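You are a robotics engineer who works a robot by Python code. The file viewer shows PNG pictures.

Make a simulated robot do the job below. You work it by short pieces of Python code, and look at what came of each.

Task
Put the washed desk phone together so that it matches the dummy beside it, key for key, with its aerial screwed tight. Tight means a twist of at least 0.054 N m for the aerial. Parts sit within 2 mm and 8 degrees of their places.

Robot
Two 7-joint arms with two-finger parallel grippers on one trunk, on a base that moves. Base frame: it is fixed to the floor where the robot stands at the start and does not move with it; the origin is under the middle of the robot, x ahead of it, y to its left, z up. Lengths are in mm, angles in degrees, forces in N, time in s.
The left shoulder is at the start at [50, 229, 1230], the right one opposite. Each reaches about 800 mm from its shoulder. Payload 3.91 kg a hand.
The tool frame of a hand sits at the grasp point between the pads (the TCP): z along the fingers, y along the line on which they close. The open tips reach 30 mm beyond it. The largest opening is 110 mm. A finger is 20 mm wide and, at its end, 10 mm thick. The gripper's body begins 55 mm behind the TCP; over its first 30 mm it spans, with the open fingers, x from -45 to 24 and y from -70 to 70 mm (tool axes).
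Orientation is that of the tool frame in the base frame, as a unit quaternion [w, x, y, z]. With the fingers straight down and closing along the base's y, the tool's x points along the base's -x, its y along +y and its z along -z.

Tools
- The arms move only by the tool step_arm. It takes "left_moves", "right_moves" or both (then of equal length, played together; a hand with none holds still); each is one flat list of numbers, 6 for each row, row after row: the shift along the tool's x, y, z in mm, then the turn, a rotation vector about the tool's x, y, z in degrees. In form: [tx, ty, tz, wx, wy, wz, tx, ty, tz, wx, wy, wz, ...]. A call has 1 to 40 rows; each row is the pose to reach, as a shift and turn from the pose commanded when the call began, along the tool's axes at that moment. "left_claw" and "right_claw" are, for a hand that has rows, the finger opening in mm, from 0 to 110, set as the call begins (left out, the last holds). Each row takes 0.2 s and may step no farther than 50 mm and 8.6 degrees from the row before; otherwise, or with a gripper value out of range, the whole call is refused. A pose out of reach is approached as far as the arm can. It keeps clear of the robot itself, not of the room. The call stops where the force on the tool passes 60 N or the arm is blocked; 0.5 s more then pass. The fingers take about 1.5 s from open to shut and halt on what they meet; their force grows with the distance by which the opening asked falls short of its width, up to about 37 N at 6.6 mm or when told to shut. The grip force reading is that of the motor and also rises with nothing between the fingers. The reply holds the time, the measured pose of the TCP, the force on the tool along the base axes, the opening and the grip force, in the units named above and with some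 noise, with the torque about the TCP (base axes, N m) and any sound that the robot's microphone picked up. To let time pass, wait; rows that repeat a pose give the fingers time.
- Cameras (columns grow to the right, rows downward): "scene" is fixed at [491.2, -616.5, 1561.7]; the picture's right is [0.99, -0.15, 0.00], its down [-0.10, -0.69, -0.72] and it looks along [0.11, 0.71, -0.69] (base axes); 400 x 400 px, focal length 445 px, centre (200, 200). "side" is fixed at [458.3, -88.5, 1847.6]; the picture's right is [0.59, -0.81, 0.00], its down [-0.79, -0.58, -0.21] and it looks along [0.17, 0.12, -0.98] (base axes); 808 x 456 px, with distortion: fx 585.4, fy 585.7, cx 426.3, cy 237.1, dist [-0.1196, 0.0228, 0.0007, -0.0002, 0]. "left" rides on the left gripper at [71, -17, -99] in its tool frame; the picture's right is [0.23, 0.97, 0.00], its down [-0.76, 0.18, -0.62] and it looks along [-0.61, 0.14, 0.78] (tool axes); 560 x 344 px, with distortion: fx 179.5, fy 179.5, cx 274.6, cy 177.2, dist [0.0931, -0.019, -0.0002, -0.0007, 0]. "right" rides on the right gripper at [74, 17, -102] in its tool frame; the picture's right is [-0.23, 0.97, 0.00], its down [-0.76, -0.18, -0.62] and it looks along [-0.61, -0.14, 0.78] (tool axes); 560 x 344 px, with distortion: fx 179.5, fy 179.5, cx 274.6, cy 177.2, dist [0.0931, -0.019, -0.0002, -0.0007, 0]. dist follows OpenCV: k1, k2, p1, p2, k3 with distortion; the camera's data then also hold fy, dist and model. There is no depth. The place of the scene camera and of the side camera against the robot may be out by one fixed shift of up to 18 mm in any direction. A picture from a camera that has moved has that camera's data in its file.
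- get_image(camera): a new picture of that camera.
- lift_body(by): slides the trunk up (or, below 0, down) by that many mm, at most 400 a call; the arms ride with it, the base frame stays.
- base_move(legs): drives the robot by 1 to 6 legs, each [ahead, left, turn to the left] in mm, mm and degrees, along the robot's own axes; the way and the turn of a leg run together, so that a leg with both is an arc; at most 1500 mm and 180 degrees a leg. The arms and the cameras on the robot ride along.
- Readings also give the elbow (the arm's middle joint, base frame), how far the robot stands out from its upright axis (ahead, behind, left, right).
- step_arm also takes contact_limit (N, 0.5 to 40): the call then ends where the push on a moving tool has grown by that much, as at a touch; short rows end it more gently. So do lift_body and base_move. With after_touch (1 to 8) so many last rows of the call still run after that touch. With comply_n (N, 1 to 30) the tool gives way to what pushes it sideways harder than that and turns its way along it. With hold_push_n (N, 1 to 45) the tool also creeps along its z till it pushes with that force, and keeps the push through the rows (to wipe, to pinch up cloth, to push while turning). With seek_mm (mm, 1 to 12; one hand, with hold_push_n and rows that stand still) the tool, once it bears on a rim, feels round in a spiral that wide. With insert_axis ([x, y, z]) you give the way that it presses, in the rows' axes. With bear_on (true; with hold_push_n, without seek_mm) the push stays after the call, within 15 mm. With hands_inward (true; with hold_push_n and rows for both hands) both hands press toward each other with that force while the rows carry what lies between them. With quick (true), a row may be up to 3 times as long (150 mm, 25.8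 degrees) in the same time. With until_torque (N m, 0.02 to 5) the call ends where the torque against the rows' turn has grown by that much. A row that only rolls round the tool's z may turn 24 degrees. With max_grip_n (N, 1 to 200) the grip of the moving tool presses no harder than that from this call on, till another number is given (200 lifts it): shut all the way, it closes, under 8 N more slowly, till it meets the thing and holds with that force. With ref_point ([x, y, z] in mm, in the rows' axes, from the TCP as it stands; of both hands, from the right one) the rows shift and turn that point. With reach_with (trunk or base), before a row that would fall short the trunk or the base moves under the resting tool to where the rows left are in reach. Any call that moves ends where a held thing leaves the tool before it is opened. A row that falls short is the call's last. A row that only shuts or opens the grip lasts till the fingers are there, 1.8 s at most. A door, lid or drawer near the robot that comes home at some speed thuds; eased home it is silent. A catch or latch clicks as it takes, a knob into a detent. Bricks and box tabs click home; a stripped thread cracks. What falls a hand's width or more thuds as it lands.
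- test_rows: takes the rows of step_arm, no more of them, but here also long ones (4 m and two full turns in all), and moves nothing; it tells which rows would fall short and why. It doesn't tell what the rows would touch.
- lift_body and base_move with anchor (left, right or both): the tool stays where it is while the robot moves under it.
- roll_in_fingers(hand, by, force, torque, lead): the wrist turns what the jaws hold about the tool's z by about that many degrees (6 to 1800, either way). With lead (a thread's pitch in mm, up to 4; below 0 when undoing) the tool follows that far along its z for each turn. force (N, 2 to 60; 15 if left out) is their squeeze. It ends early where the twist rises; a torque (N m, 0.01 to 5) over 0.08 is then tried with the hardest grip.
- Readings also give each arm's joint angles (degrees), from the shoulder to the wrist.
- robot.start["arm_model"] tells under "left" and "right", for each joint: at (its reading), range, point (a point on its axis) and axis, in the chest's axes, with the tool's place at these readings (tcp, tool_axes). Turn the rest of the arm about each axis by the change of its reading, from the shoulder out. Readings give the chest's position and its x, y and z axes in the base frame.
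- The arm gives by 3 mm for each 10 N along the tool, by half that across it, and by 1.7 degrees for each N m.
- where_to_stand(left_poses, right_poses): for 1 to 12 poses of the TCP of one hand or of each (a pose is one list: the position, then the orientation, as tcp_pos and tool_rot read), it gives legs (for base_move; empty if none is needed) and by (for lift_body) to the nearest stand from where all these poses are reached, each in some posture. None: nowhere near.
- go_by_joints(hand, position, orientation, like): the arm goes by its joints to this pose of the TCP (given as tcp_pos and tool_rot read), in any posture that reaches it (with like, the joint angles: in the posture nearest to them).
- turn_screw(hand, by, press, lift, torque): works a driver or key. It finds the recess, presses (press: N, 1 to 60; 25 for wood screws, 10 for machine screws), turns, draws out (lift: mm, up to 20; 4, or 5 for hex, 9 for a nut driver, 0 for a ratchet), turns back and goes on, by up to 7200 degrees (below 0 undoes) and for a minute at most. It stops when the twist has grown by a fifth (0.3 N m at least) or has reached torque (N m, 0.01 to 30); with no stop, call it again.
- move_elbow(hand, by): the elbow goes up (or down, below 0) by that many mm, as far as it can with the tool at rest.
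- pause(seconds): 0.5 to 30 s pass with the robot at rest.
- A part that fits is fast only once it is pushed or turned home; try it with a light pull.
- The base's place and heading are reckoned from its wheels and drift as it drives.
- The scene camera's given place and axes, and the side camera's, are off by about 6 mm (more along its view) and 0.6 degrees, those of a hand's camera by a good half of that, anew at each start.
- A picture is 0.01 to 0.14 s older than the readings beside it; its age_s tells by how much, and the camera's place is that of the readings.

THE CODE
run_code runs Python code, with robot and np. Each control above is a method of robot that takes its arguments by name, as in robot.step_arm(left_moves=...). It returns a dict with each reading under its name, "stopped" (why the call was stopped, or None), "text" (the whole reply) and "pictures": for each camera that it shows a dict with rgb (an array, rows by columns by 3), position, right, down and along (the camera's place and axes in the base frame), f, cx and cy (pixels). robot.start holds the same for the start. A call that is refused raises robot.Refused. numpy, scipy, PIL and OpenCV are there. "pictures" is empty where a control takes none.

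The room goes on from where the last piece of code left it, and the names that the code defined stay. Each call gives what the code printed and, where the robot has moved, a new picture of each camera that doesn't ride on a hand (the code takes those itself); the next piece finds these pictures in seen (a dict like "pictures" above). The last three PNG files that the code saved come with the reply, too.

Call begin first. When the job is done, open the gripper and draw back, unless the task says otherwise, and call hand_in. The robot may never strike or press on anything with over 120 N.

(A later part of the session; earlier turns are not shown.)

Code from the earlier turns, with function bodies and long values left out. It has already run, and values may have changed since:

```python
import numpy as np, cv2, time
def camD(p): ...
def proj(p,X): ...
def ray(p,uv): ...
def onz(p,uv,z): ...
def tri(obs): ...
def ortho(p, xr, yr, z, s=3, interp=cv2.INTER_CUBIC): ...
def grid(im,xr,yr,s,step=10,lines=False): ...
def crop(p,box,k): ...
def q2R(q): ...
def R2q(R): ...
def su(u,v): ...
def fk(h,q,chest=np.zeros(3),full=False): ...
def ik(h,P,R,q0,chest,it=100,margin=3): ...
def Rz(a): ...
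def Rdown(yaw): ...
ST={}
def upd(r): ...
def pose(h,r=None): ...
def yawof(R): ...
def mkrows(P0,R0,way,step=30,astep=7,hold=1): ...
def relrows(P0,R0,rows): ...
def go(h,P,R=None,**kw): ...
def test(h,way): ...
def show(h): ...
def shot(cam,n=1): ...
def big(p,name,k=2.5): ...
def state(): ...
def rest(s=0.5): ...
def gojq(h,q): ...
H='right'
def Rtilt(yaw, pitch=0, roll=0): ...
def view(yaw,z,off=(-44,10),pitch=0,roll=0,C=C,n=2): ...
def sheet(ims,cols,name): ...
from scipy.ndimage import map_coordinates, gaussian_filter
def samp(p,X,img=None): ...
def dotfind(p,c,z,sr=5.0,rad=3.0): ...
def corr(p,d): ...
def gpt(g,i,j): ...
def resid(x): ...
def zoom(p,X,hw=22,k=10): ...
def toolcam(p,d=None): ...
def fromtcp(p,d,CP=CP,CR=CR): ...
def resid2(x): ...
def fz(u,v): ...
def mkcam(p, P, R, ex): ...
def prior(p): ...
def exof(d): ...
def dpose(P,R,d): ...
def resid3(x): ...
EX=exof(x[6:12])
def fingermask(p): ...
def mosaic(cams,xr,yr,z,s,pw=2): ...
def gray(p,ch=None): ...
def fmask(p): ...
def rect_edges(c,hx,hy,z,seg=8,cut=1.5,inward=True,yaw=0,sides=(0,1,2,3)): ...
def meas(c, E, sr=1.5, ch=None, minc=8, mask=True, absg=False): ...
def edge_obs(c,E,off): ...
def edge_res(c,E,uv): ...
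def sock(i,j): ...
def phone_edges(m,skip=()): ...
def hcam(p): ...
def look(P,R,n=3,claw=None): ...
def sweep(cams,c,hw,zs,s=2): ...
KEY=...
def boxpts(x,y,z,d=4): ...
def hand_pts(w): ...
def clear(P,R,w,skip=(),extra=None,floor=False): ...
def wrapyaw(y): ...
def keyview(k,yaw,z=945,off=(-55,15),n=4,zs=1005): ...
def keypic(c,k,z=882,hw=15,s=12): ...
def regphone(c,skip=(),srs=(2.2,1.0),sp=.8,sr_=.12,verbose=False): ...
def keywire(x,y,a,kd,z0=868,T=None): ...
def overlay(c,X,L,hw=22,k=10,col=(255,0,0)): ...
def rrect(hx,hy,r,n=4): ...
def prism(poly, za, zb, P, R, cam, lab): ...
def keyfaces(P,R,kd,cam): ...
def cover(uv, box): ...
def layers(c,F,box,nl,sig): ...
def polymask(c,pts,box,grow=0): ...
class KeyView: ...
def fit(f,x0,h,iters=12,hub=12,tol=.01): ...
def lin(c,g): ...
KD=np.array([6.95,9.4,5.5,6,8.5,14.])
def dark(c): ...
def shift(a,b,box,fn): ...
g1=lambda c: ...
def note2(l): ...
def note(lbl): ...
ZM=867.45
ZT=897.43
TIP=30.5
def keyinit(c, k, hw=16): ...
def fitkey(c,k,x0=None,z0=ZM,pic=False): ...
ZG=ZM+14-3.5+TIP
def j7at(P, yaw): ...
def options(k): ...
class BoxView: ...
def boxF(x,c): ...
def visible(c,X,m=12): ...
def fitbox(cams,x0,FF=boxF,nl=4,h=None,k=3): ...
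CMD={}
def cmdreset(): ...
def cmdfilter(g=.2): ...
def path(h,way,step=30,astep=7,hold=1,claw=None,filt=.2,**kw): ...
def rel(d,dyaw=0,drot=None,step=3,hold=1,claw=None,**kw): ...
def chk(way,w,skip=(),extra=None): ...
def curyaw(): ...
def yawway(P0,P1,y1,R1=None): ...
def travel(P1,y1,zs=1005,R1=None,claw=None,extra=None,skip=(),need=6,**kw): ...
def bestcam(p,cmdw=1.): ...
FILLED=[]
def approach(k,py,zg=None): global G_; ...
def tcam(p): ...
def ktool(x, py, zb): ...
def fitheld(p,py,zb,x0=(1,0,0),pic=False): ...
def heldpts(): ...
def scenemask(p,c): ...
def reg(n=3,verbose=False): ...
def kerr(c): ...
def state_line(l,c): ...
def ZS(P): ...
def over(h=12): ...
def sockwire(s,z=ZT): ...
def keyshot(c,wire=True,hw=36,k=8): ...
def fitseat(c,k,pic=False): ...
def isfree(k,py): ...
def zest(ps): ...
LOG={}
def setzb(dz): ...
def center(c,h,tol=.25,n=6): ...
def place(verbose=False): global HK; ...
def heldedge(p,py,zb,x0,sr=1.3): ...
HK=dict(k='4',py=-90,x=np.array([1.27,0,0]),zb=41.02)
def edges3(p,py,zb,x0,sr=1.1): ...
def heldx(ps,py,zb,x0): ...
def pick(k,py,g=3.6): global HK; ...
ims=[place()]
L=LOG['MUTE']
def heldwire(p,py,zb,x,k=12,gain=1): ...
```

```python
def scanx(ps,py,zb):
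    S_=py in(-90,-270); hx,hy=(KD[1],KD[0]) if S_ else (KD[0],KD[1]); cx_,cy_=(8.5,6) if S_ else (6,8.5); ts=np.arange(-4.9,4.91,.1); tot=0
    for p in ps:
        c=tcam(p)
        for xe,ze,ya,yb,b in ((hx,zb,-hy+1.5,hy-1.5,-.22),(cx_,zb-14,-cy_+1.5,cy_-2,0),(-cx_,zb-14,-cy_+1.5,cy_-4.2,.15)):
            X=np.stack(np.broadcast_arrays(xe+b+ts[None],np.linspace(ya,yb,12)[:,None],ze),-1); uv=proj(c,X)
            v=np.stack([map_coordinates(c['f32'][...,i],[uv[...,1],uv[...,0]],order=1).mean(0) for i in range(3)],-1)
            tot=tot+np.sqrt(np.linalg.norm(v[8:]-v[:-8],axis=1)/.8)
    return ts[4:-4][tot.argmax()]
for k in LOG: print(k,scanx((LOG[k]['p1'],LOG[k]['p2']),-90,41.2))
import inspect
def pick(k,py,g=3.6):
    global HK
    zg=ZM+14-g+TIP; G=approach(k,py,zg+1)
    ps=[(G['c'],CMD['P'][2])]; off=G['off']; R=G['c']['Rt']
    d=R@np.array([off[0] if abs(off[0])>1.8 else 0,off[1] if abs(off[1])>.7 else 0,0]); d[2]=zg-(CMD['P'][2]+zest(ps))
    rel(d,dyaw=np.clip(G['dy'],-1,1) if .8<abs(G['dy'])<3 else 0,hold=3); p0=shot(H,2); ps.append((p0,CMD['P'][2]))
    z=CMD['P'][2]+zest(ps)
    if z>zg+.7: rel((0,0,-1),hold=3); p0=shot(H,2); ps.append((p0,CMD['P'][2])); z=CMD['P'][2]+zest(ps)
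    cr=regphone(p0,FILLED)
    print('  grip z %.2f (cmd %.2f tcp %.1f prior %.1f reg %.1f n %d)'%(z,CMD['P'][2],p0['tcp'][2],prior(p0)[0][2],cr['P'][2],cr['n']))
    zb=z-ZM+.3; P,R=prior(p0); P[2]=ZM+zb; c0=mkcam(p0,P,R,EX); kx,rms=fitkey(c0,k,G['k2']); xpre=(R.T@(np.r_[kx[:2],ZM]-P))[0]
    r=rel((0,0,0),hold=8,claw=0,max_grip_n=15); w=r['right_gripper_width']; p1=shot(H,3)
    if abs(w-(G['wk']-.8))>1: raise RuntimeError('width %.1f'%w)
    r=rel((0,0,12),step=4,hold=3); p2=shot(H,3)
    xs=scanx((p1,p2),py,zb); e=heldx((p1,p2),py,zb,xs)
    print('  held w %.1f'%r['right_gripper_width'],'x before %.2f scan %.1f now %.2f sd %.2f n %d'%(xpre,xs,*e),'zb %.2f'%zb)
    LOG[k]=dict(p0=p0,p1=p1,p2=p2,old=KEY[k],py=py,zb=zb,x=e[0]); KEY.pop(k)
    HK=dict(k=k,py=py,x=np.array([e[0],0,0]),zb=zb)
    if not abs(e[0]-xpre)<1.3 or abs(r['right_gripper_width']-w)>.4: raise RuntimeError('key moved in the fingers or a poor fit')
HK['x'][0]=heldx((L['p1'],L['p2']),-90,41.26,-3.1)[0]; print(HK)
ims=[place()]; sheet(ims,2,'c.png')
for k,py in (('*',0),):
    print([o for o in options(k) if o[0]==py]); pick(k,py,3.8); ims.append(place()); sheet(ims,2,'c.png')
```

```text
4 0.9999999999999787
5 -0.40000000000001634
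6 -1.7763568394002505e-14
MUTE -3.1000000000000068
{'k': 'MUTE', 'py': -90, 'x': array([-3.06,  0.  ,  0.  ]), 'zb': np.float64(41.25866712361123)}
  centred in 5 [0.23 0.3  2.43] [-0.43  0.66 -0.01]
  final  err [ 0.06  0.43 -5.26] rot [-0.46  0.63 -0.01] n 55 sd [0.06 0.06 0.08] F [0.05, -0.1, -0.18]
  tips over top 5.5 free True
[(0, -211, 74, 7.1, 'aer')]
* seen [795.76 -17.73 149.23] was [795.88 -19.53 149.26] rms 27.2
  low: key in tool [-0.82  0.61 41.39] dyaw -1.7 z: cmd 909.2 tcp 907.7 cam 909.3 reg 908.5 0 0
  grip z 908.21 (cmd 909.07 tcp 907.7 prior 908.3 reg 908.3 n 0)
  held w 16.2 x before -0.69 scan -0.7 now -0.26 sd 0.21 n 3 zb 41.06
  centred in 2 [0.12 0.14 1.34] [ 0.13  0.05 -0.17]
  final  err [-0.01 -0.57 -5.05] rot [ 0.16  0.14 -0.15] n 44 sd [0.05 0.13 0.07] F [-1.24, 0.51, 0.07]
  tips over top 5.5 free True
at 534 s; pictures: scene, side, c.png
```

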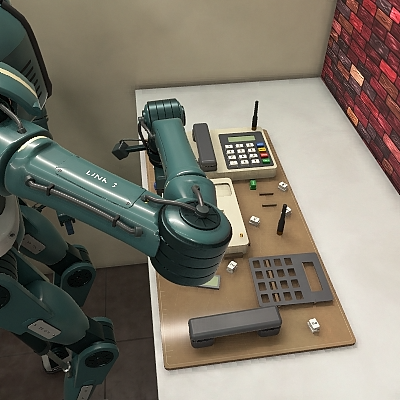

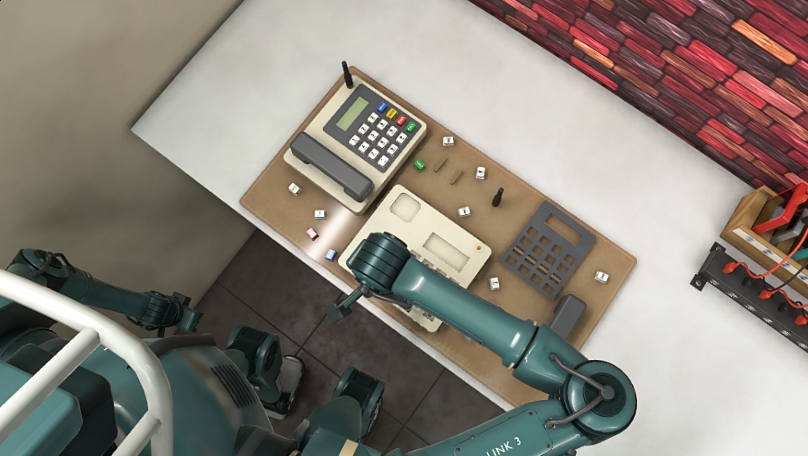

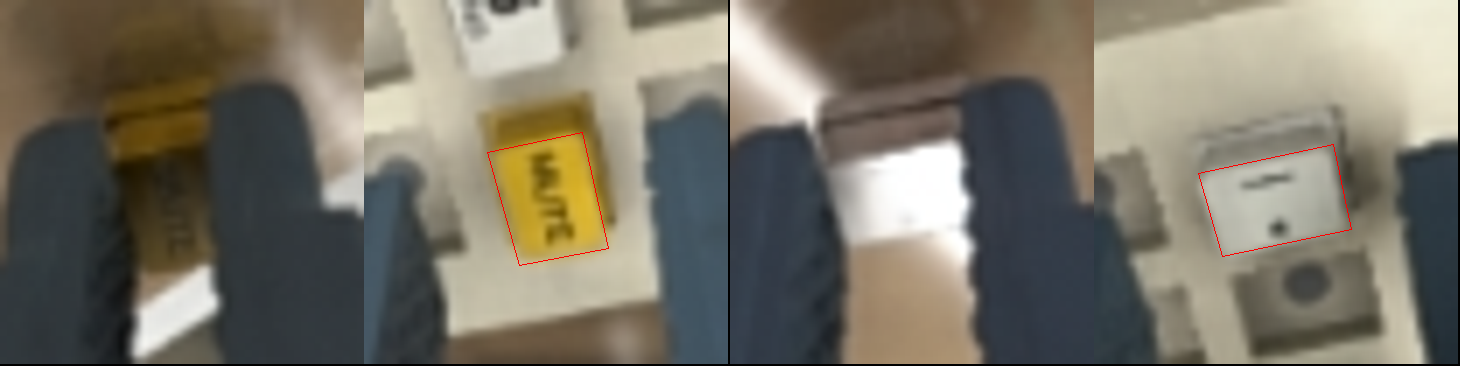

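```python
ims=[]
for k,py in (('0',-90),('CALL',-90)):
    print([o for o in options(k) if o[0]==py]); pick(k,py,3.8); show(H); ims.append(place()); sheet(ims,2,'c.png')
```

```text
[(-90, -233, 100, 8.3, 'rail1')]
0 seen [ 798.65  101.77 -142.36] was [ 799.64  100.4  -143.15] rms 7.4
  low: key in tool [-0.9  -0.46 41.67] dyaw -0.0 z: cmd 909.2 tcp 908.2 cam 910.0 reg 908.8 8 0.4997520203150199
  grip z 908.51 (cmd 908.84 tcp 908.3 prior 909.1 reg 909.0 n 9)
  held w 11.0 x before -0.78 scan -1.0 now -0.78 sd 0.07 n 4 zb 41.36
right [796.8 100.3 920.6] yaw 127.5 tilt [-0.15 -0.05] F [-0.2, 0.6, -0.1] [-0.07, -0.21, 0.01] w 11.0 gf 16.0 q [73.5, 15.3, -78.1, 47.6, -106.7, 84.8, 99.0] chest [173.8, 91.8, 1226.2]
  centred in 5 [-0.03 -0.32  2.2 ] [ 0.62 -0.2  -0.09]
  final  err [ 0.09 -0.05 -5.61] rot [ 0.65  0.09 -0.09] n 54 sd [0.05 0.06 0.1 ] F [0.24, -0.01, 0.62]
  tips over top 5.2 free True
[(-90, -276, 159, 10.5, 'dummy')]
CALL seen [731.9  117.47 171.31] was [732.08 115.8  173.64] rms 8.6
  low: key in tool [ 0.48  0.72 41.97] dyaw 4.1 z: cmd 909.2 tcp 909.1 cam 910.3 reg 909.9 19 0.271085477751294
  grip z 908.33 (cmd 908.50 tcp 909.1 prior 908.6 reg 908.8 n 19)
  held w 10.9 x before 0.39 scan 0.8 now 0.72 sd 0.19 n 4 zb 41.18
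right [731.6 117.  919.7] yaw 81.4 tilt [ 0.16 -0.01] F [-0.1, -0.8, 0.6] [-0.36, -0.02, -0.12] w 10.9 gf 16.8 q [68.6, 21.6, -75.6, 70.5, -110.9, 88.9, 160.2] chest [172.2, 90.7, 1226.2]
  centred in 5 [0.19 0.45 1.3 ] [-0.03 -0.33  0.03]
  RIM    err [ 0.14  0.33 -0.96] rot [-0.01 -0.26 -0.01] n 54 sd [0.05 0.07 0.11] F [-0.1, -0.85, 2.22]
  centred in 2 [ 0.02 -0.16  2.06] [-0.03 -0.26  0.01]
  final  err [-0.08  0.   -5.16] rot [-0.03 -0.35  0.  ] n 52 sd [0.05 0.07 0.1 ] F [0.05, -0.34, 1.44]
  tips over top 4.6 free True
at 626 s; pictures: scene, side, c.png
```

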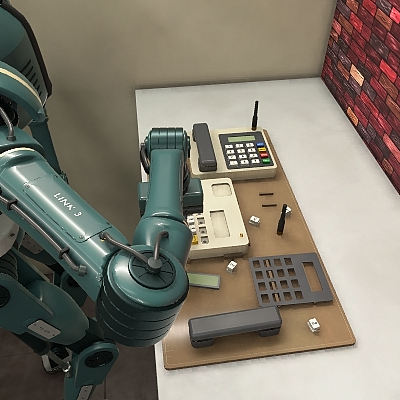

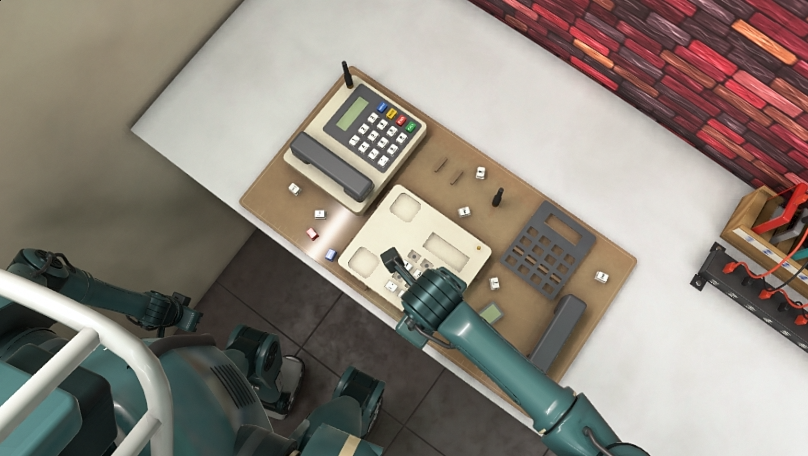

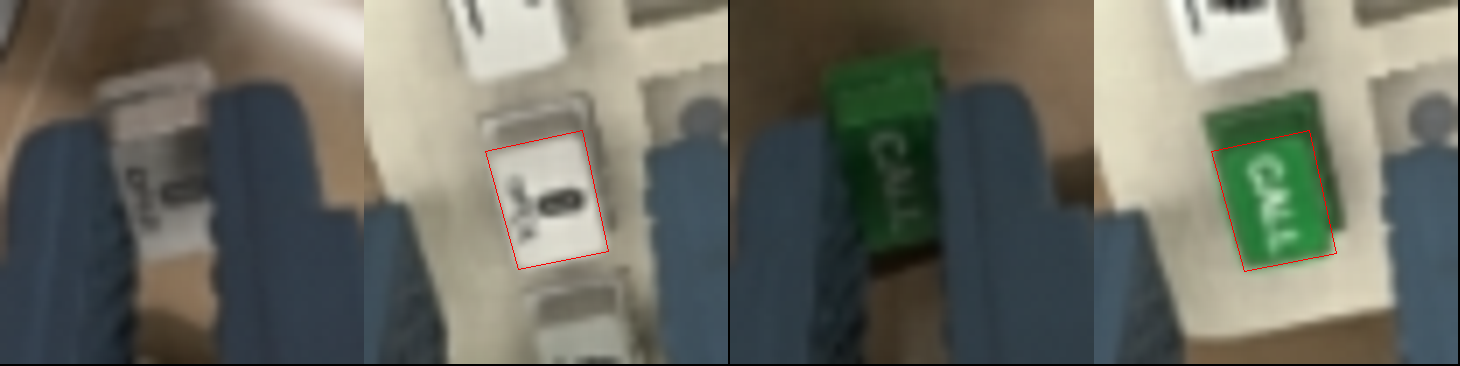

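```python
ims=[]
for k,py in (('1',-180),('9',-180)):
    print([o for o in options(k) if o[0]==py]); pick(k,py,3.8); ims.append(place()); sheet(ims,2,'c.png')
```

```text
[(-180, -3, -85, 15.5, 'dhs')]
1 seen [568.11 265.94 177.57] was [566.58 267.11 177.14] rms 6.9
  low: key in tool [ 1.29  0.59 42.06] dyaw 0.0 z: cmd 909.2 tcp 910.0 cam 909.7 reg 909.9 31 0.4996192696960994
  grip z 908.79 (cmd 908.22 tcp 910.0 prior 909.9 reg 909.9 n 31)
  held w 16.3 x before 1.69 scan 0.1 now 0.24 sd 0.12 n 4 zb 41.64
Traceback (most recent call last):
  File "code69", line 4, in <module>
    print([o for o in options(k) if o[0]==py]); pick(k,py,3.8); ims.append(place()); sheet(ims,2,'c.png')
                                                ~~~~^^^^^^^^^^
  File "code67", line 31, in pick
    if not abs(e[0]-xpre)<1.3 or abs(r['right_gripper_width']-w)>.4: raise RuntimeError('key moved in the fingers or a poor fit')
                                                                     ^^^^^^^^^^^^^^^^^^^^^^^^^^^^^^^^^^^^^^^^^^^^^^^^^^^^^^^^^^^^
RuntimeError: key moved in the fingers or a poor fit
at 639 s; pictures: scene, side
```

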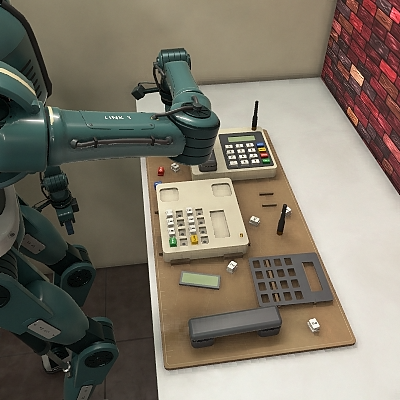

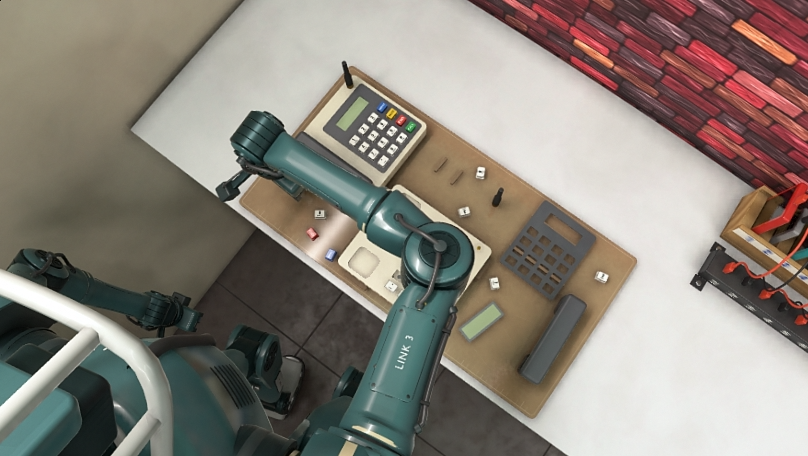

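```python
L=LOG['1']; sheet([heldwire(L[n],-180,L['zb'],L['x'],12) for n in('p0','p1','p2')],3,'c.png'); print([edges3(L[n],-180,L['zb'],L['x']) for n in('p1','p2')],edges3(L['p0'],-180,L['zb'],1.5)); print(L['p0']['tcp'],L['p1']['tcp'])
```

```text
[array([[  nan,  0.67,  0.38],
       [ 0.  , 29.06, 50.88]]), array([[ 0.15, -0.42,  0.27],
       [47.42, 17.38, 66.98]])] [[  nan  1.65  1.72]
 [ 0.   57.01 95.94]]
[569.  266.2 910. ] [569.  265.8 908.3]
at 639 s; pictures: c.png
```

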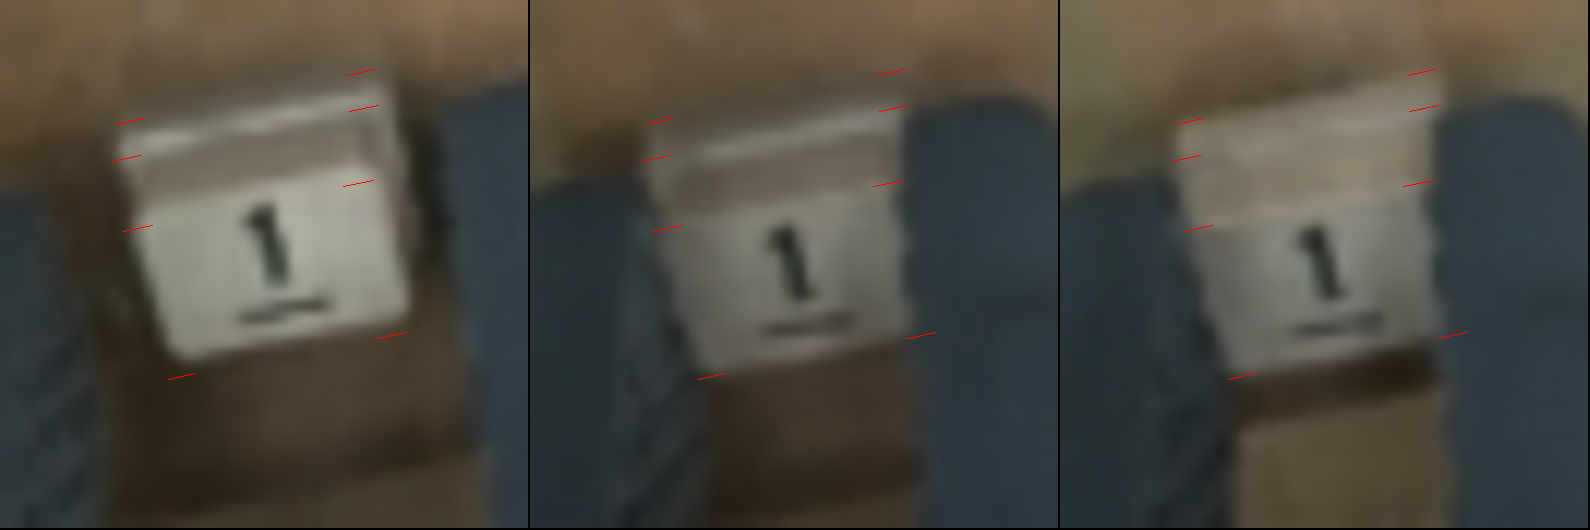

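```python
setzb(-.35)
ims=[place()]; sheet(ims,2,'c.png')
for k,py in (('9',-180),):
    print([o for o in options(k) if o[0]==py]); pick(k,py,3.8); ims.append(place()); sheet(ims,2,'c.png')
```

```text
centred in 2 [-0.06 -0.1   1.77] [ 0.25 -0.16 -0.13]
  final  err [-0.17  0.03 -5.8 ] rot [ 0.28 -0.15 -0.15] n 66 sd [0.04 0.06 0.04] F [-0.03, -0.01, -0.13]
  tips over top 5.0 free True
[(-180, -144, 60, 11.4, 'dummy')]
9 seen [558.87 201.54  36.06] was [559.47 201.55  35.56] rms 5.4
  low: key in tool [-0.34 -0.53 42.2 ] dyaw -0.1 z: cmd 909.2 tcp 909.7 cam 910.6 reg 910.8 25 0.5561096477933974
  grip z 908.73 (cmd 908.26 tcp 909.4 prior 909.7 reg 909.3 n 23)
  held w 15.9 x before -0.88 scan -1.2 now -1.30 sd 0.17 n 5 zb 41.58
  centred in 4 [-0.15  0.12  1.68] [-0.61 -0.48  0.07]
  final  err [-0.43 -0.39 -5.54] rot [-0.59 -0.48  0.08] n 59 sd [0.04 0.05 0.09] F [0.3, 0.03, -0.12]
  tips over top 5.5 free True
at 695 s; pictures: scene, side, c.png
```

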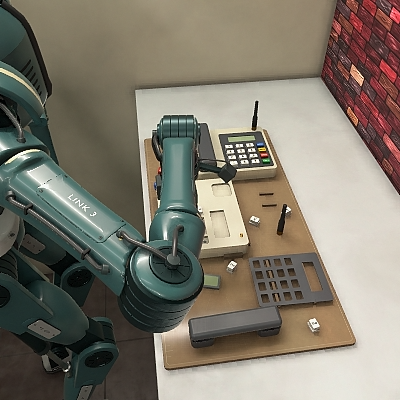

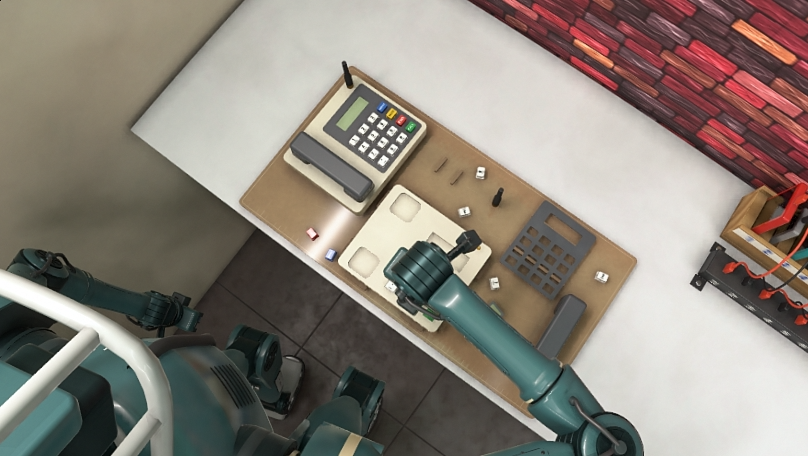

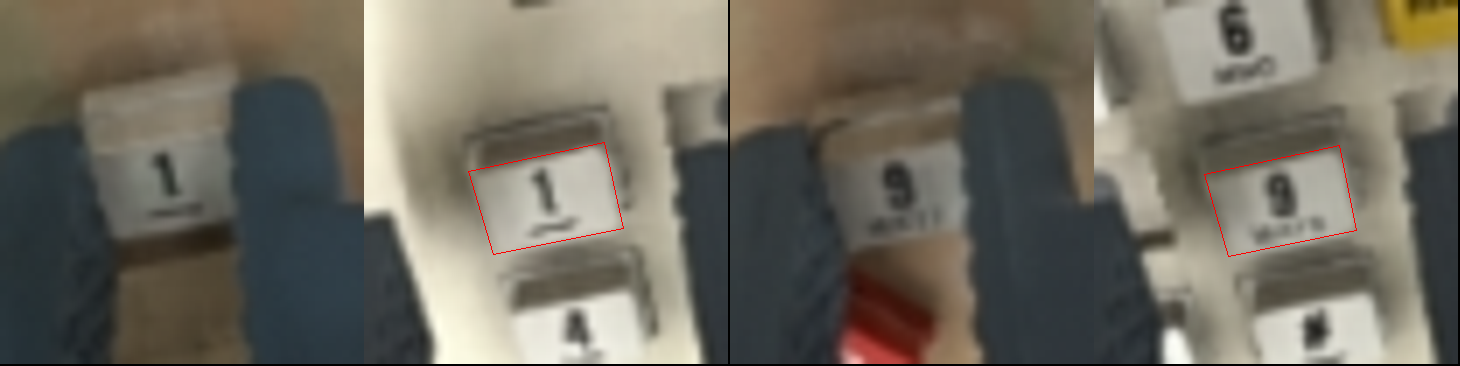

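```python
def approach(k,py,zg=None):
    global G_
    x,y,a=KEY[k]; yw=[o for o in options(k) if o[0]==py][0][1]; yw=a+py+360*round((yw-a-py)/360); wk=12 if py in(-90,-270) else 17
    z1=926
    while clear(np.array([x,y,z1]),Rdown(yw),wk+14,('k'+k,))[0]<5 and z1<940: z1+=2
    travel([x,y,z1],yw,claw=wk+14,skip=('k'+k,),need=3); rest(.5)
    c=bestcam(shot(H,2)); kx,rms=fitkey(c,k); print(k,'seen',kx,'was',np.array(KEY[k]),'rms %.1f'%rms,z1)
    if np.hypot(*(kx[:2]-[x,y]))>5 or abs(kx[2]-a)>5: raise RuntimeError('key not where expected')
    KEY[k]=tuple(kx); yw+=kx[2]-a
    cl=clear(np.array([kx[0],kx[1],zg-1]),Rdown(yw),wk+7,('k'+k,)); print('  clearance',cl)
    if cl[0]<2: raise RuntimeError('tight')
    go(H,[kx[0],kx[1],z1],yw,claw=wk+7,hold=4)
    r=go(H,[kx[0],kx[1],zg or ZG],yw,step=4,hold=2,contact_limit=4,filt=0)
    if r['stopped']: raise RuntimeError('touch on the way down')
    rest(.5); p=shot(H,3); c=bestcam(p); k2,rms,im=fitkey(c,k,kx,pic=True)
    off=c['Rt'].T@(np.r_[k2[:2],ZM]-c['P']); dy=(k2[2]+py-yawof(c['Rt'])+180)%360-180
    cr=regphone(p,FILLED); print('  low: key in tool',off,'dyaw %.1f'%dy,'z: cmd %.1f tcp %.1f cam %.1f reg %.1f'%(CMD['P'][2],p['tcp'][2],2*prior(p)[0][2]-p['tcp'][2],cr['P'][2]),cr['n'])
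    G_=dict(k=k,py=py,wk=wk,c=c,cr=cr,k2=k2,off=off,dy=dy,im=im)
    return G_
ims=[]
for k,py in (('7',-180),('3',0)):
    print([o for o in options(k) if o[0]==py]); pick(k,py,3.8); ims.append(place()); sheet(ims,2,'c.png')
```

```text
[(-180, -224, 104, 3.2, 'cl3')]
7 seen [ 639.33 -109.95  -42.62] was [ 638.51 -109.82  -43.82] rms 25.9 926
  clearance (3.1041495377564274, 'cl3')
  low: key in tool [-1.64 -0.14 40.87] dyaw -0.6 z: cmd 909.2 tcp 906.8 cam 908.2 reg 907.8 6
  grip z 908.32 (cmd 909.47 tcp 908.4 prior 908.6 reg 908.9 n 6)
  held w 15.8 x before -1.25 scan -1.5 now -1.40 sd 0.21 n 4 zb 41.17
  centred in 2 [0.18 0.12 1.29] [ 0.09 -0.22  0.17]
  RIM    err [ 0.3   0.67 -0.24] rot [ 0.06 -0.25  0.16] n 51 sd [0.04 0.07 0.04] F [0.07, -1.31, 1.69]
  centred in 2 [ 0.01 -0.16  1.43] [ 0.07 -0.21  0.17]
  final  err [-0.04  0.06 -5.34] rot [ 0.06 -0.23  0.17] n 53 sd [0.04 0.06 0.04] F [0.09, 0.39, 0.75]
  tips over top 5.1 free True
[(0, -129, 10, 3.9, 'phone')]
3 seen [ 709.29    4.11 -128.99] was [ 709.8     2.84 -128.7 ] rms 10.3 932
  clearance (3.662030598873633, 'phone')
  low: key in tool [ 0.29  0.76 41.71] dyaw 0.3 z: cmd 909.2 tcp 909.1 cam 909.3 reg 909.7 34
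  grip z 908.51 (cmd 908.57 tcp 908.2 prior 909.1 reg 909.7 n 35)
  held w 16.2 x before 0.90 scan 0.5 now 0.42 sd 0.17 n 5 zb 41.36
  centred in 2 [0.15 0.23 1.98] [-0.06  0.04 -0.04]
  final  err [-0.29  0.21 -5.33] rot [-0.03  0.03 -0.04] n 39 sd [0.04 0.07 0.08] F [0.7, -0.17, -0.38]
  tips over top 5.5 free True
at 765 s; pictures: scene, side, c.png
```

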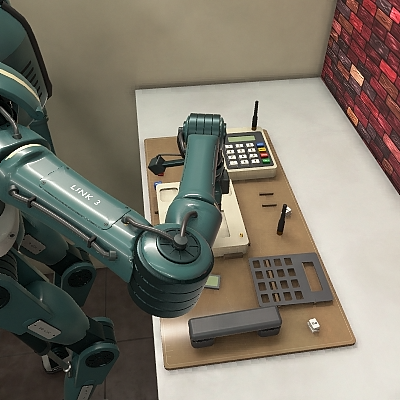

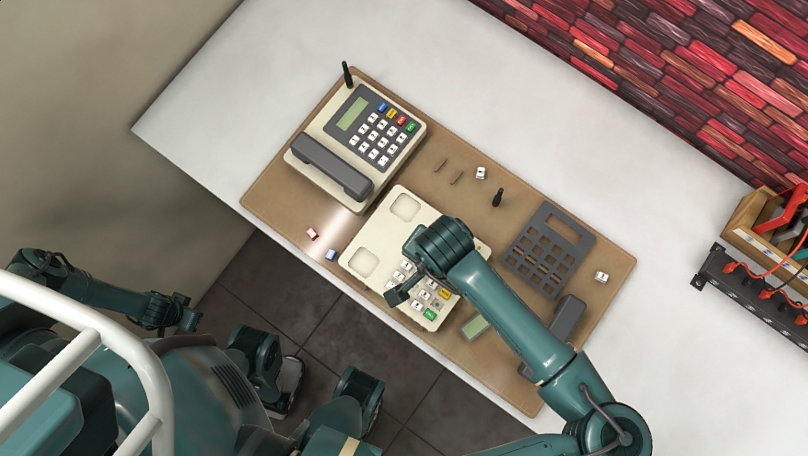

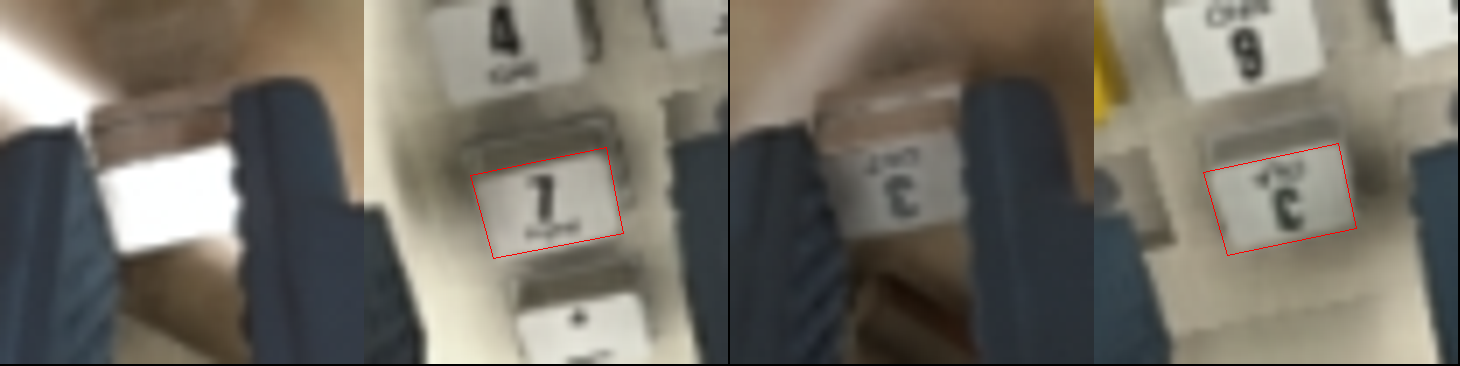

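```python
ims=[]
for k,py in (('END',-180),):
    print([o for o in options(k) if o[0]==py]); pick(k,py,3.7); ims.append(place(True)); sheet(ims,2,'c.png')
```

```text
[(-180, -194, 116, 16.2, 'kMENU')]
END seen [534.15 186.79 -26.  ] was [524.57 192.28 -14.06] rms 26.0 926
Traceback (most recent call last):
  File "code73", line 4, in <module>
    print([o for o in options(k) if o[0]==py]); pick(k,py,3.7); ims.append(place(True)); sheet(ims,2,'c.png')
                                                ~~~~^^^^^^^^^^
  File "code67", line 15, in pick
    zg=ZM+14-g+TIP; G=approach(k,py,zg+1)
                      ~~~~~~~~^^^^^^^^^^^
  File "code72", line 9, in approach
    if np.hypot(*(kx[:2]-[x,y]))>5 or abs(kx[2]-a)>5: raise RuntimeError('key not where expected')
                                                      ^^^^^^^^^^^^^^^^^^^^^^^^^^^^^^^^^^^^^^^^^^^^
RuntimeError: key not where expected
at 773 s; pictures: scene, side
```

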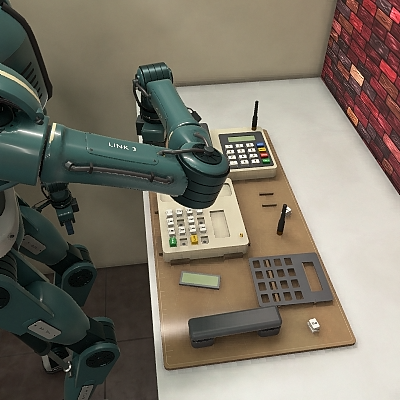

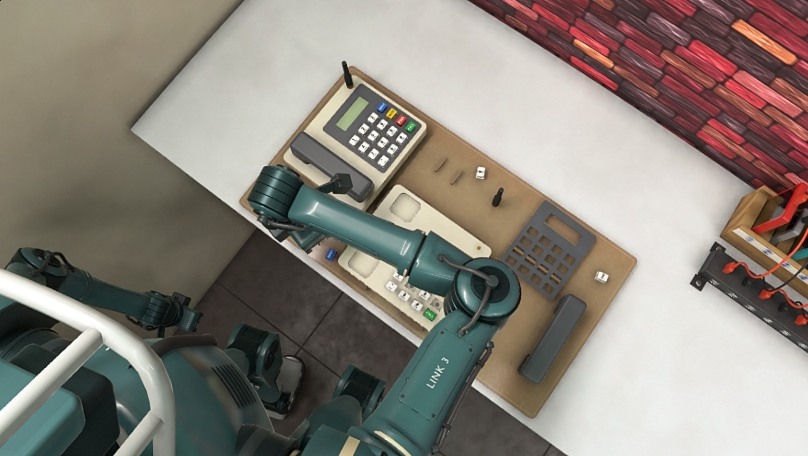

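```python
c=bestcam(shot(H,3)); x,y,a=KEY['END']
kx,rms,im=fitkey(c,'END',KEY['END'],pic=True); print(kx,rms)
sheet([overlay(c,[x,y,875],keywire(x,y,a,KD,ZM),30,9),overlay(c,[x,y,875],None,30,9),im.resize((im.width*2,im.height*2))],3,'c.png')
```

```text
[524.2  192.53 -16.05] 26.504571919814236
at 773 s; pictures: none, as the robot has not moved
```

View /workdir/runs/start0/c.png

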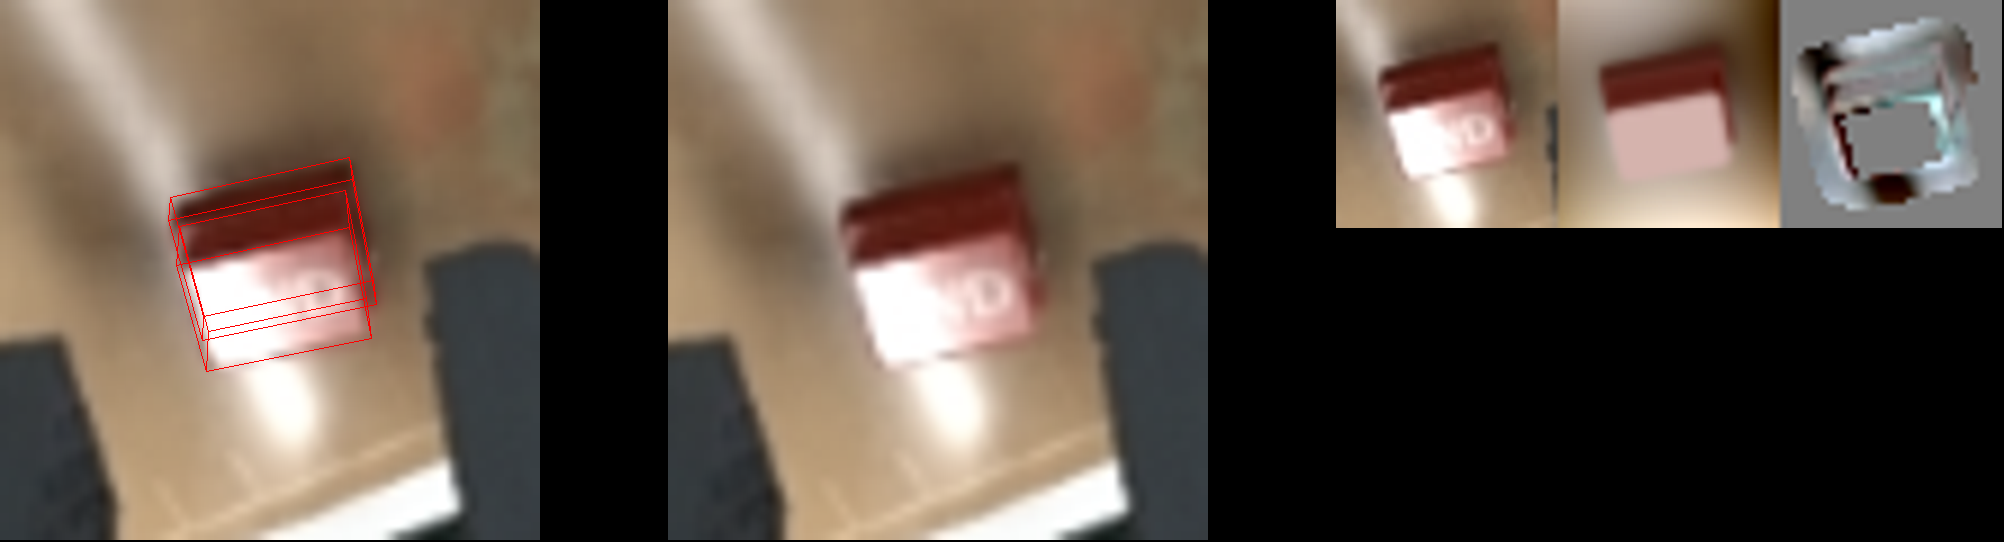

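```python
def approach(k,py,zg=None):
    global G_
    x,y,a=KEY[k]; yw=[o for o in options(k) if o[0]==py][0][1]; yw=a+py+360*round((yw-a-py)/360); wk=12 if py in(-90,-270) else 17
    z1=926
    while clear(np.array([x,y,z1]),Rdown(yw),wk+14,('k'+k,))[0]<5 and z1<940: z1+=2
    near=np.hypot(*(CMD['P'][:2]-[x,y]))<5
    travel([x,y,z1],yw,zs=z1 if near else 1005,claw=wk+14,skip=('k'+k,),need=3); rest(.5)
    c=bestcam(shot(H,2)); kx,rms=fitkey(c,k,KEY[k]); print(k,'seen',kx,'was',np.array(KEY[k]),'rms %.1f'%rms,z1)
    if np.hypot(*(kx[:2]-[x,y]))>4 or abs(kx[2]-a)>5: raise RuntimeError('key not where expected')
    kx[2]=a if rms>15 else (a+kx[2])/2
    KEY[k]=tuple(kx); yw+=kx[2]-a
    cl=clear(np.array([kx[0],kx[1],zg-1]),Rdown(yw),wk+7,('k'+k,)); print('  clearance',cl)
    if cl[0]<2: raise RuntimeError('tight')
    go(H,[kx[0],kx[1],z1],yw,claw=wk+7,hold=4)
    r=go(H,[kx[0],kx[1],zg or ZG],yw,step=4,hold=2,contact_limit=4,filt=0)
    if r['stopped']: raise RuntimeError('touch on the way down')
    rest(.5); p=shot(H,3); c=bestcam(p); k2,rms,im=fitkey(c,k,kx,pic=True)
    off=c['Rt'].T@(np.r_[k2[:2],ZM]-c['P']); dy=(k2[2]+py-yawof(c['Rt'])+180)%360-180
    if rms>15: dy=0
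    cr=regphone(p,FILLED); print('  low: key in tool',off,'dyaw %.1f'%dy,'z: cmd %.1f tcp %.1f cam %.1f reg %.1f'%(CMD['P'][2],p['tcp'][2],2*prior(p)[0][2]-p['tcp'][2],cr['P'][2]),cr['n'])
    G_=dict(k=k,py=py,wk=wk,c=c,cr=cr,k2=k2,off=off,dy=dy,im=im)
    return G_
ims=[]
for k,py in (('END',-180),):
    pick(k,py,3.7); ims.append(place(True)); sheet(ims,2,'c.png')
```

```text
END seen [523.42 192.71 -15.41] was [524.57 192.28 -14.06] rms 24.6 926
  clearance (16.80302440202758, 'kMENU')
  low: key in tool [-0.92 -0.53 41.59] dyaw -2.8 z: cmd 909.2 tcp 908.5 cam 909.2 reg 909.6 14
  grip z 908.39 (cmd 908.94 tcp 908.7 prior 908.6 reg 908.9 n 13)
  held w 16.1 x before -1.33 scan -0.4 now 0.13 sd 0.05 n 2 zb 41.24
Traceback (most recent call last):
  File "code75", line 26, in <module>
    pick(k,py,3.7); ims.append(place(True)); sheet(ims,2,'c.png')
    ~~~~^^^^^^^^^^
  File "code67", line 31, in pick
    if not abs(e[0]-xpre)<1.3 or abs(r['right_gripper_width']-w)>.4: raise RuntimeError('key moved in the fingers or a poor fit')
                                                                     ^^^^^^^^^^^^^^^^^^^^^^^^^^^^^^^^^^^^^^^^^^^^^^^^^^^^^^^^^^^^
RuntimeError: key moved in the fingers or a poor fit
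at 783 s; pictures: scene, side
```

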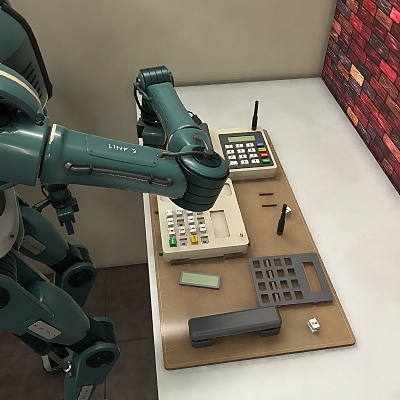

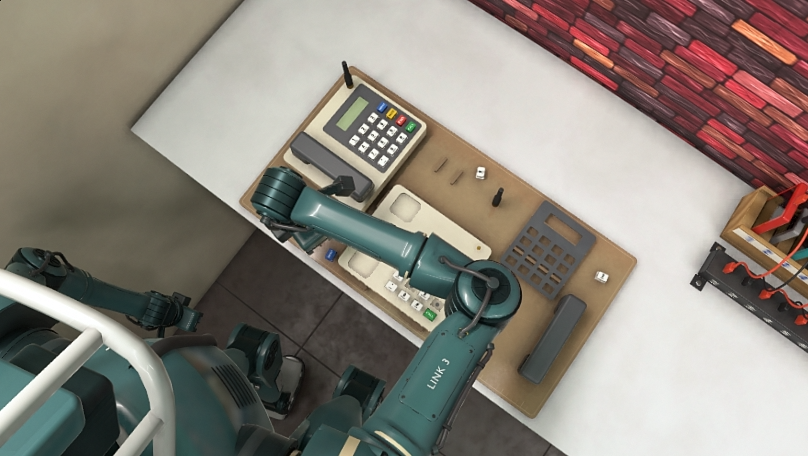

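```python
def remeasure():
    travel([600,70,ZT+HK['zb']+14],HK['py'],zs=1010,extra=heldpts(),skip=('pad',),need=2); rest(.5); p=shot(H,4)
    xs=scanx((p,),HK['py'],HK['zb']); print(xs,edges3(p,HK['py'],HK['zb'],xs),heldx((p,),HK['py'],HK['zb'],xs)); return p,heldx((p,),HK['py'],HK['zb'],xs)[0]
p,x=remeasure(); L=LOG['END']
sheet([heldwire(q,-180,HK['zb'],x,10) for q in(L['p0'],L['p1'],L['p2'],p)],4,'c.png')
```

```text
-0.500000000000016 [[ -0.94  -0.47  -0.26]
 [ 72.84  28.5  175.08]] (np.float64(-0.5606383269812595), 0.14725803295879158, 3)
at 787 s; pictures: scene, side, c.png
```

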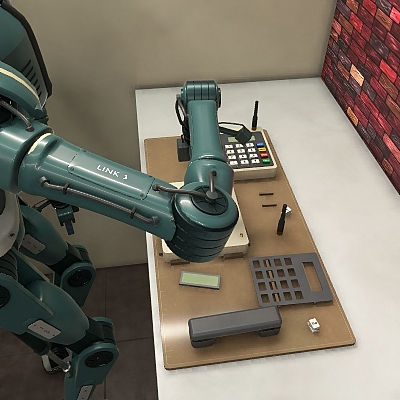

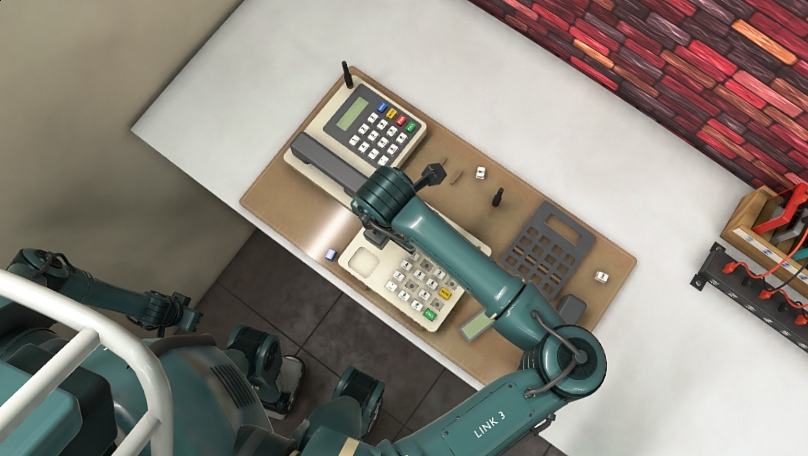

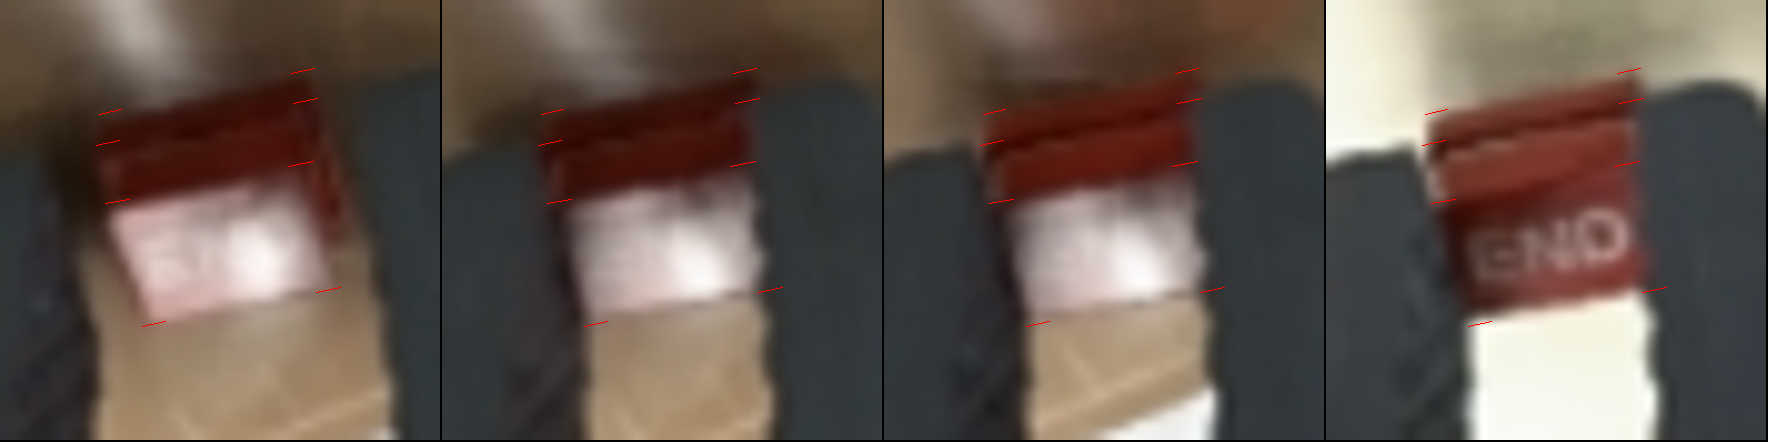

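```python
HK['x'][0]=-.56
ims=[place(True)]; sheet(ims,2,'c.png')
```

```text
centred in 4 [ 0.19 -0.19  2.37] [0.47 0.3  0.17]
  down   err [ 0.11 -0.19  1.31] rot [0.48 0.32 0.17] n 53 sd [0.06 0.05 0.13] F [-0.07, 0.12, 0.5]
  down   err [ 0.15 -0.18  1.36] rot [0.47 0.31 0.17] n 53 sd [0.06 0.05 0.13] F [-0.17, 0.26, 0.26]
  down   err [ 0.17 -0.2  -0.13] rot [0.46 0.33 0.17] n 53 sd [0.06 0.05 0.12] F [-0.15, -0.04, 0.19]
  down   err [ 0.29  0.61 -0.82] rot [0.43 0.29 0.16] n 53 sd [0.05 0.05 0.12] F [0.08, -0.77, 0.76]
  down   err [ 0.18  0.4  -2.62] rot [0.45 0.32 0.19] n 53 sd [0.05 0.05 0.12] F [0.13, -1.09, 1.34]
  final  err [ 0.18  0.4  -2.62] rot [0.45 0.32 0.19] n 53 sd [0.05 0.05 0.12] F [0.13, -1.09, 1.34]
  tips over top 8.1 free False
at 805 s; pictures: scene, side, c.png
```

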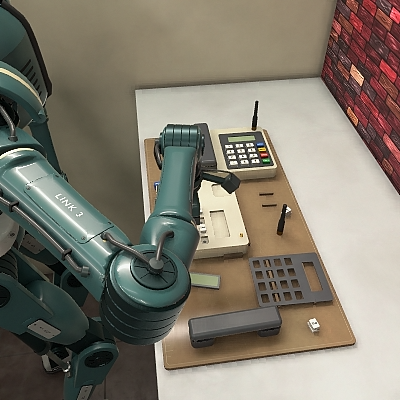

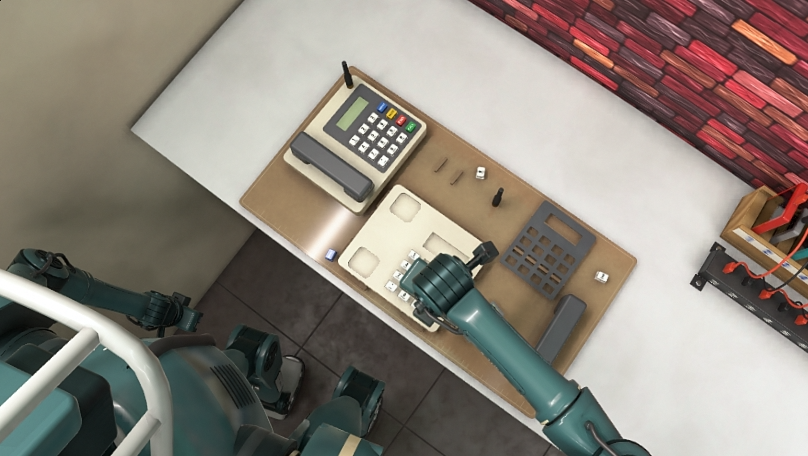

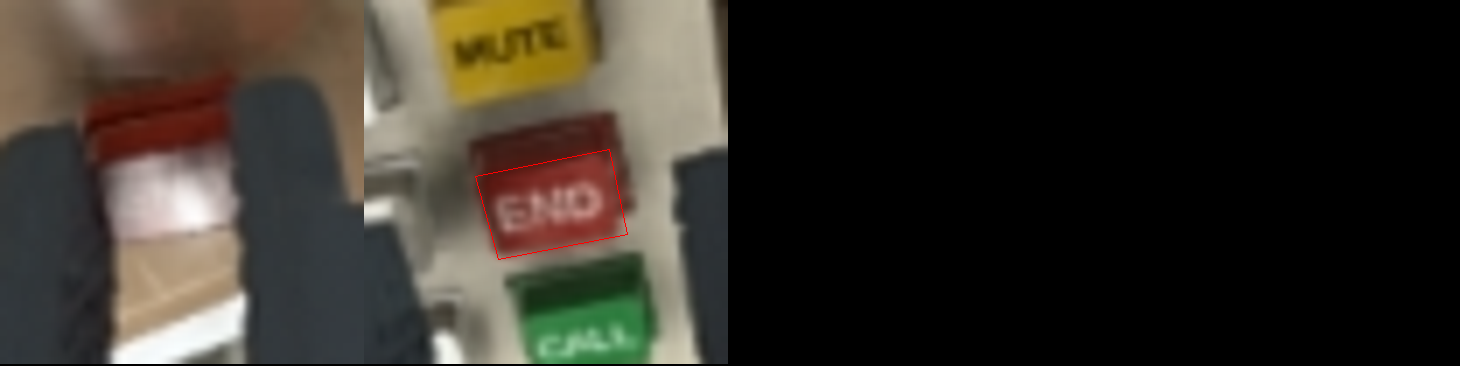

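```python
def do(k,py,g=3.7):
    print([o for o in options(k) if o[0]==py])
    try: pick(k,py,g)
    except RuntimeError as ex:
        if 'poor fit' not in str(ex): raise
        p,x=remeasure(); sheet([heldwire(q,py,HK['zb'],x,10) for q in(LOG[k]['p0'],LOG[k]['p2'],p)],3,'d.png')
        if not np.isfinite(x) or abs(ST['r']['right_gripper_width']-16.1)>.6: raise
        HK['x'][0]=x
    return place()
ims=[]
for k in ('MENU','2'): ims.append(do(k,-180)); sheet(ims,2,'c.png')
```

```text
[(-180, -80, 4, 4.8, 'cl1')]
MENU seen [513.07 144.29 100.06] was [514.71 143.56  99.7 ] rms 7.1 926
  clearance (5.273340963234932, 'cl1')
  low: key in tool [-0.33  0.27 41.59] dyaw -0.1 z: cmd 909.2 tcp 908.0 cam 909.7 reg 909.0 12
  grip z 908.46 (cmd 909.08 tcp 908.0 prior 908.8 reg 909.0 n 12)
  held w 15.9 x before -0.15 scan 3.8 now 4.20 sd 0.00 n 2 zb 41.31
0.09999999999998188 [[ -0.4    0.19   0.29]
 [ 56.19  15.73 173.32]] (np.float64(-0.00833471417483273), 0.13190020237887803, 3)
  centred in 2 [0.13 0.03 1.22] [-0.1  -0.12  0.05]
  final  err [ 0.08  0.07 -1.92] rot [-0.09 -0.1   0.04] n 60 sd [0.05 0.06 0.13] F [0.07, 0.06, -0.16]
  tips over top 8.9 free False
[(-180, -169, 12, 18.4, 'plate')]
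2 seen [ 754.79 -251.65   12.35] was [ 754.49 -251.84   10.75] rms 8.1 926
  clearance (18.605610602300402, 'plate')
  low: key in tool [ 0.34  0.16 41.65] dyaw -0.2 z: cmd 909.2 tcp 908.2 cam 909.7 reg 909.2 17
  grip z 908.54 (cmd 909.00 tcp 908.3 prior 909.0 reg 909.2 n 17)
  held w 16.1 x before 0.48 scan -2.8 now -2.71 sd 0.03 n 2 zb 41.39
1.0999999999999783 [[  1.04   0.97   1.35]
 [ 25.79  48.46 125.42]] (np.float64(1.2162914997160041), 0.03383797205984573, 2)
  centred in 2 [-0.18 -0.05  1.91] [-0.21 -0.34 -0.18]
  final  err [-0.18 -0.12 -2.45] rot [-0.18 -0.4  -0.16] n 60 sd [0.05 0.09 0.07] F [0.93, -0.12, 0.43]
  tips over top 8.4 free False
at 869 s; pictures: scene, side, d.png, c.png
```

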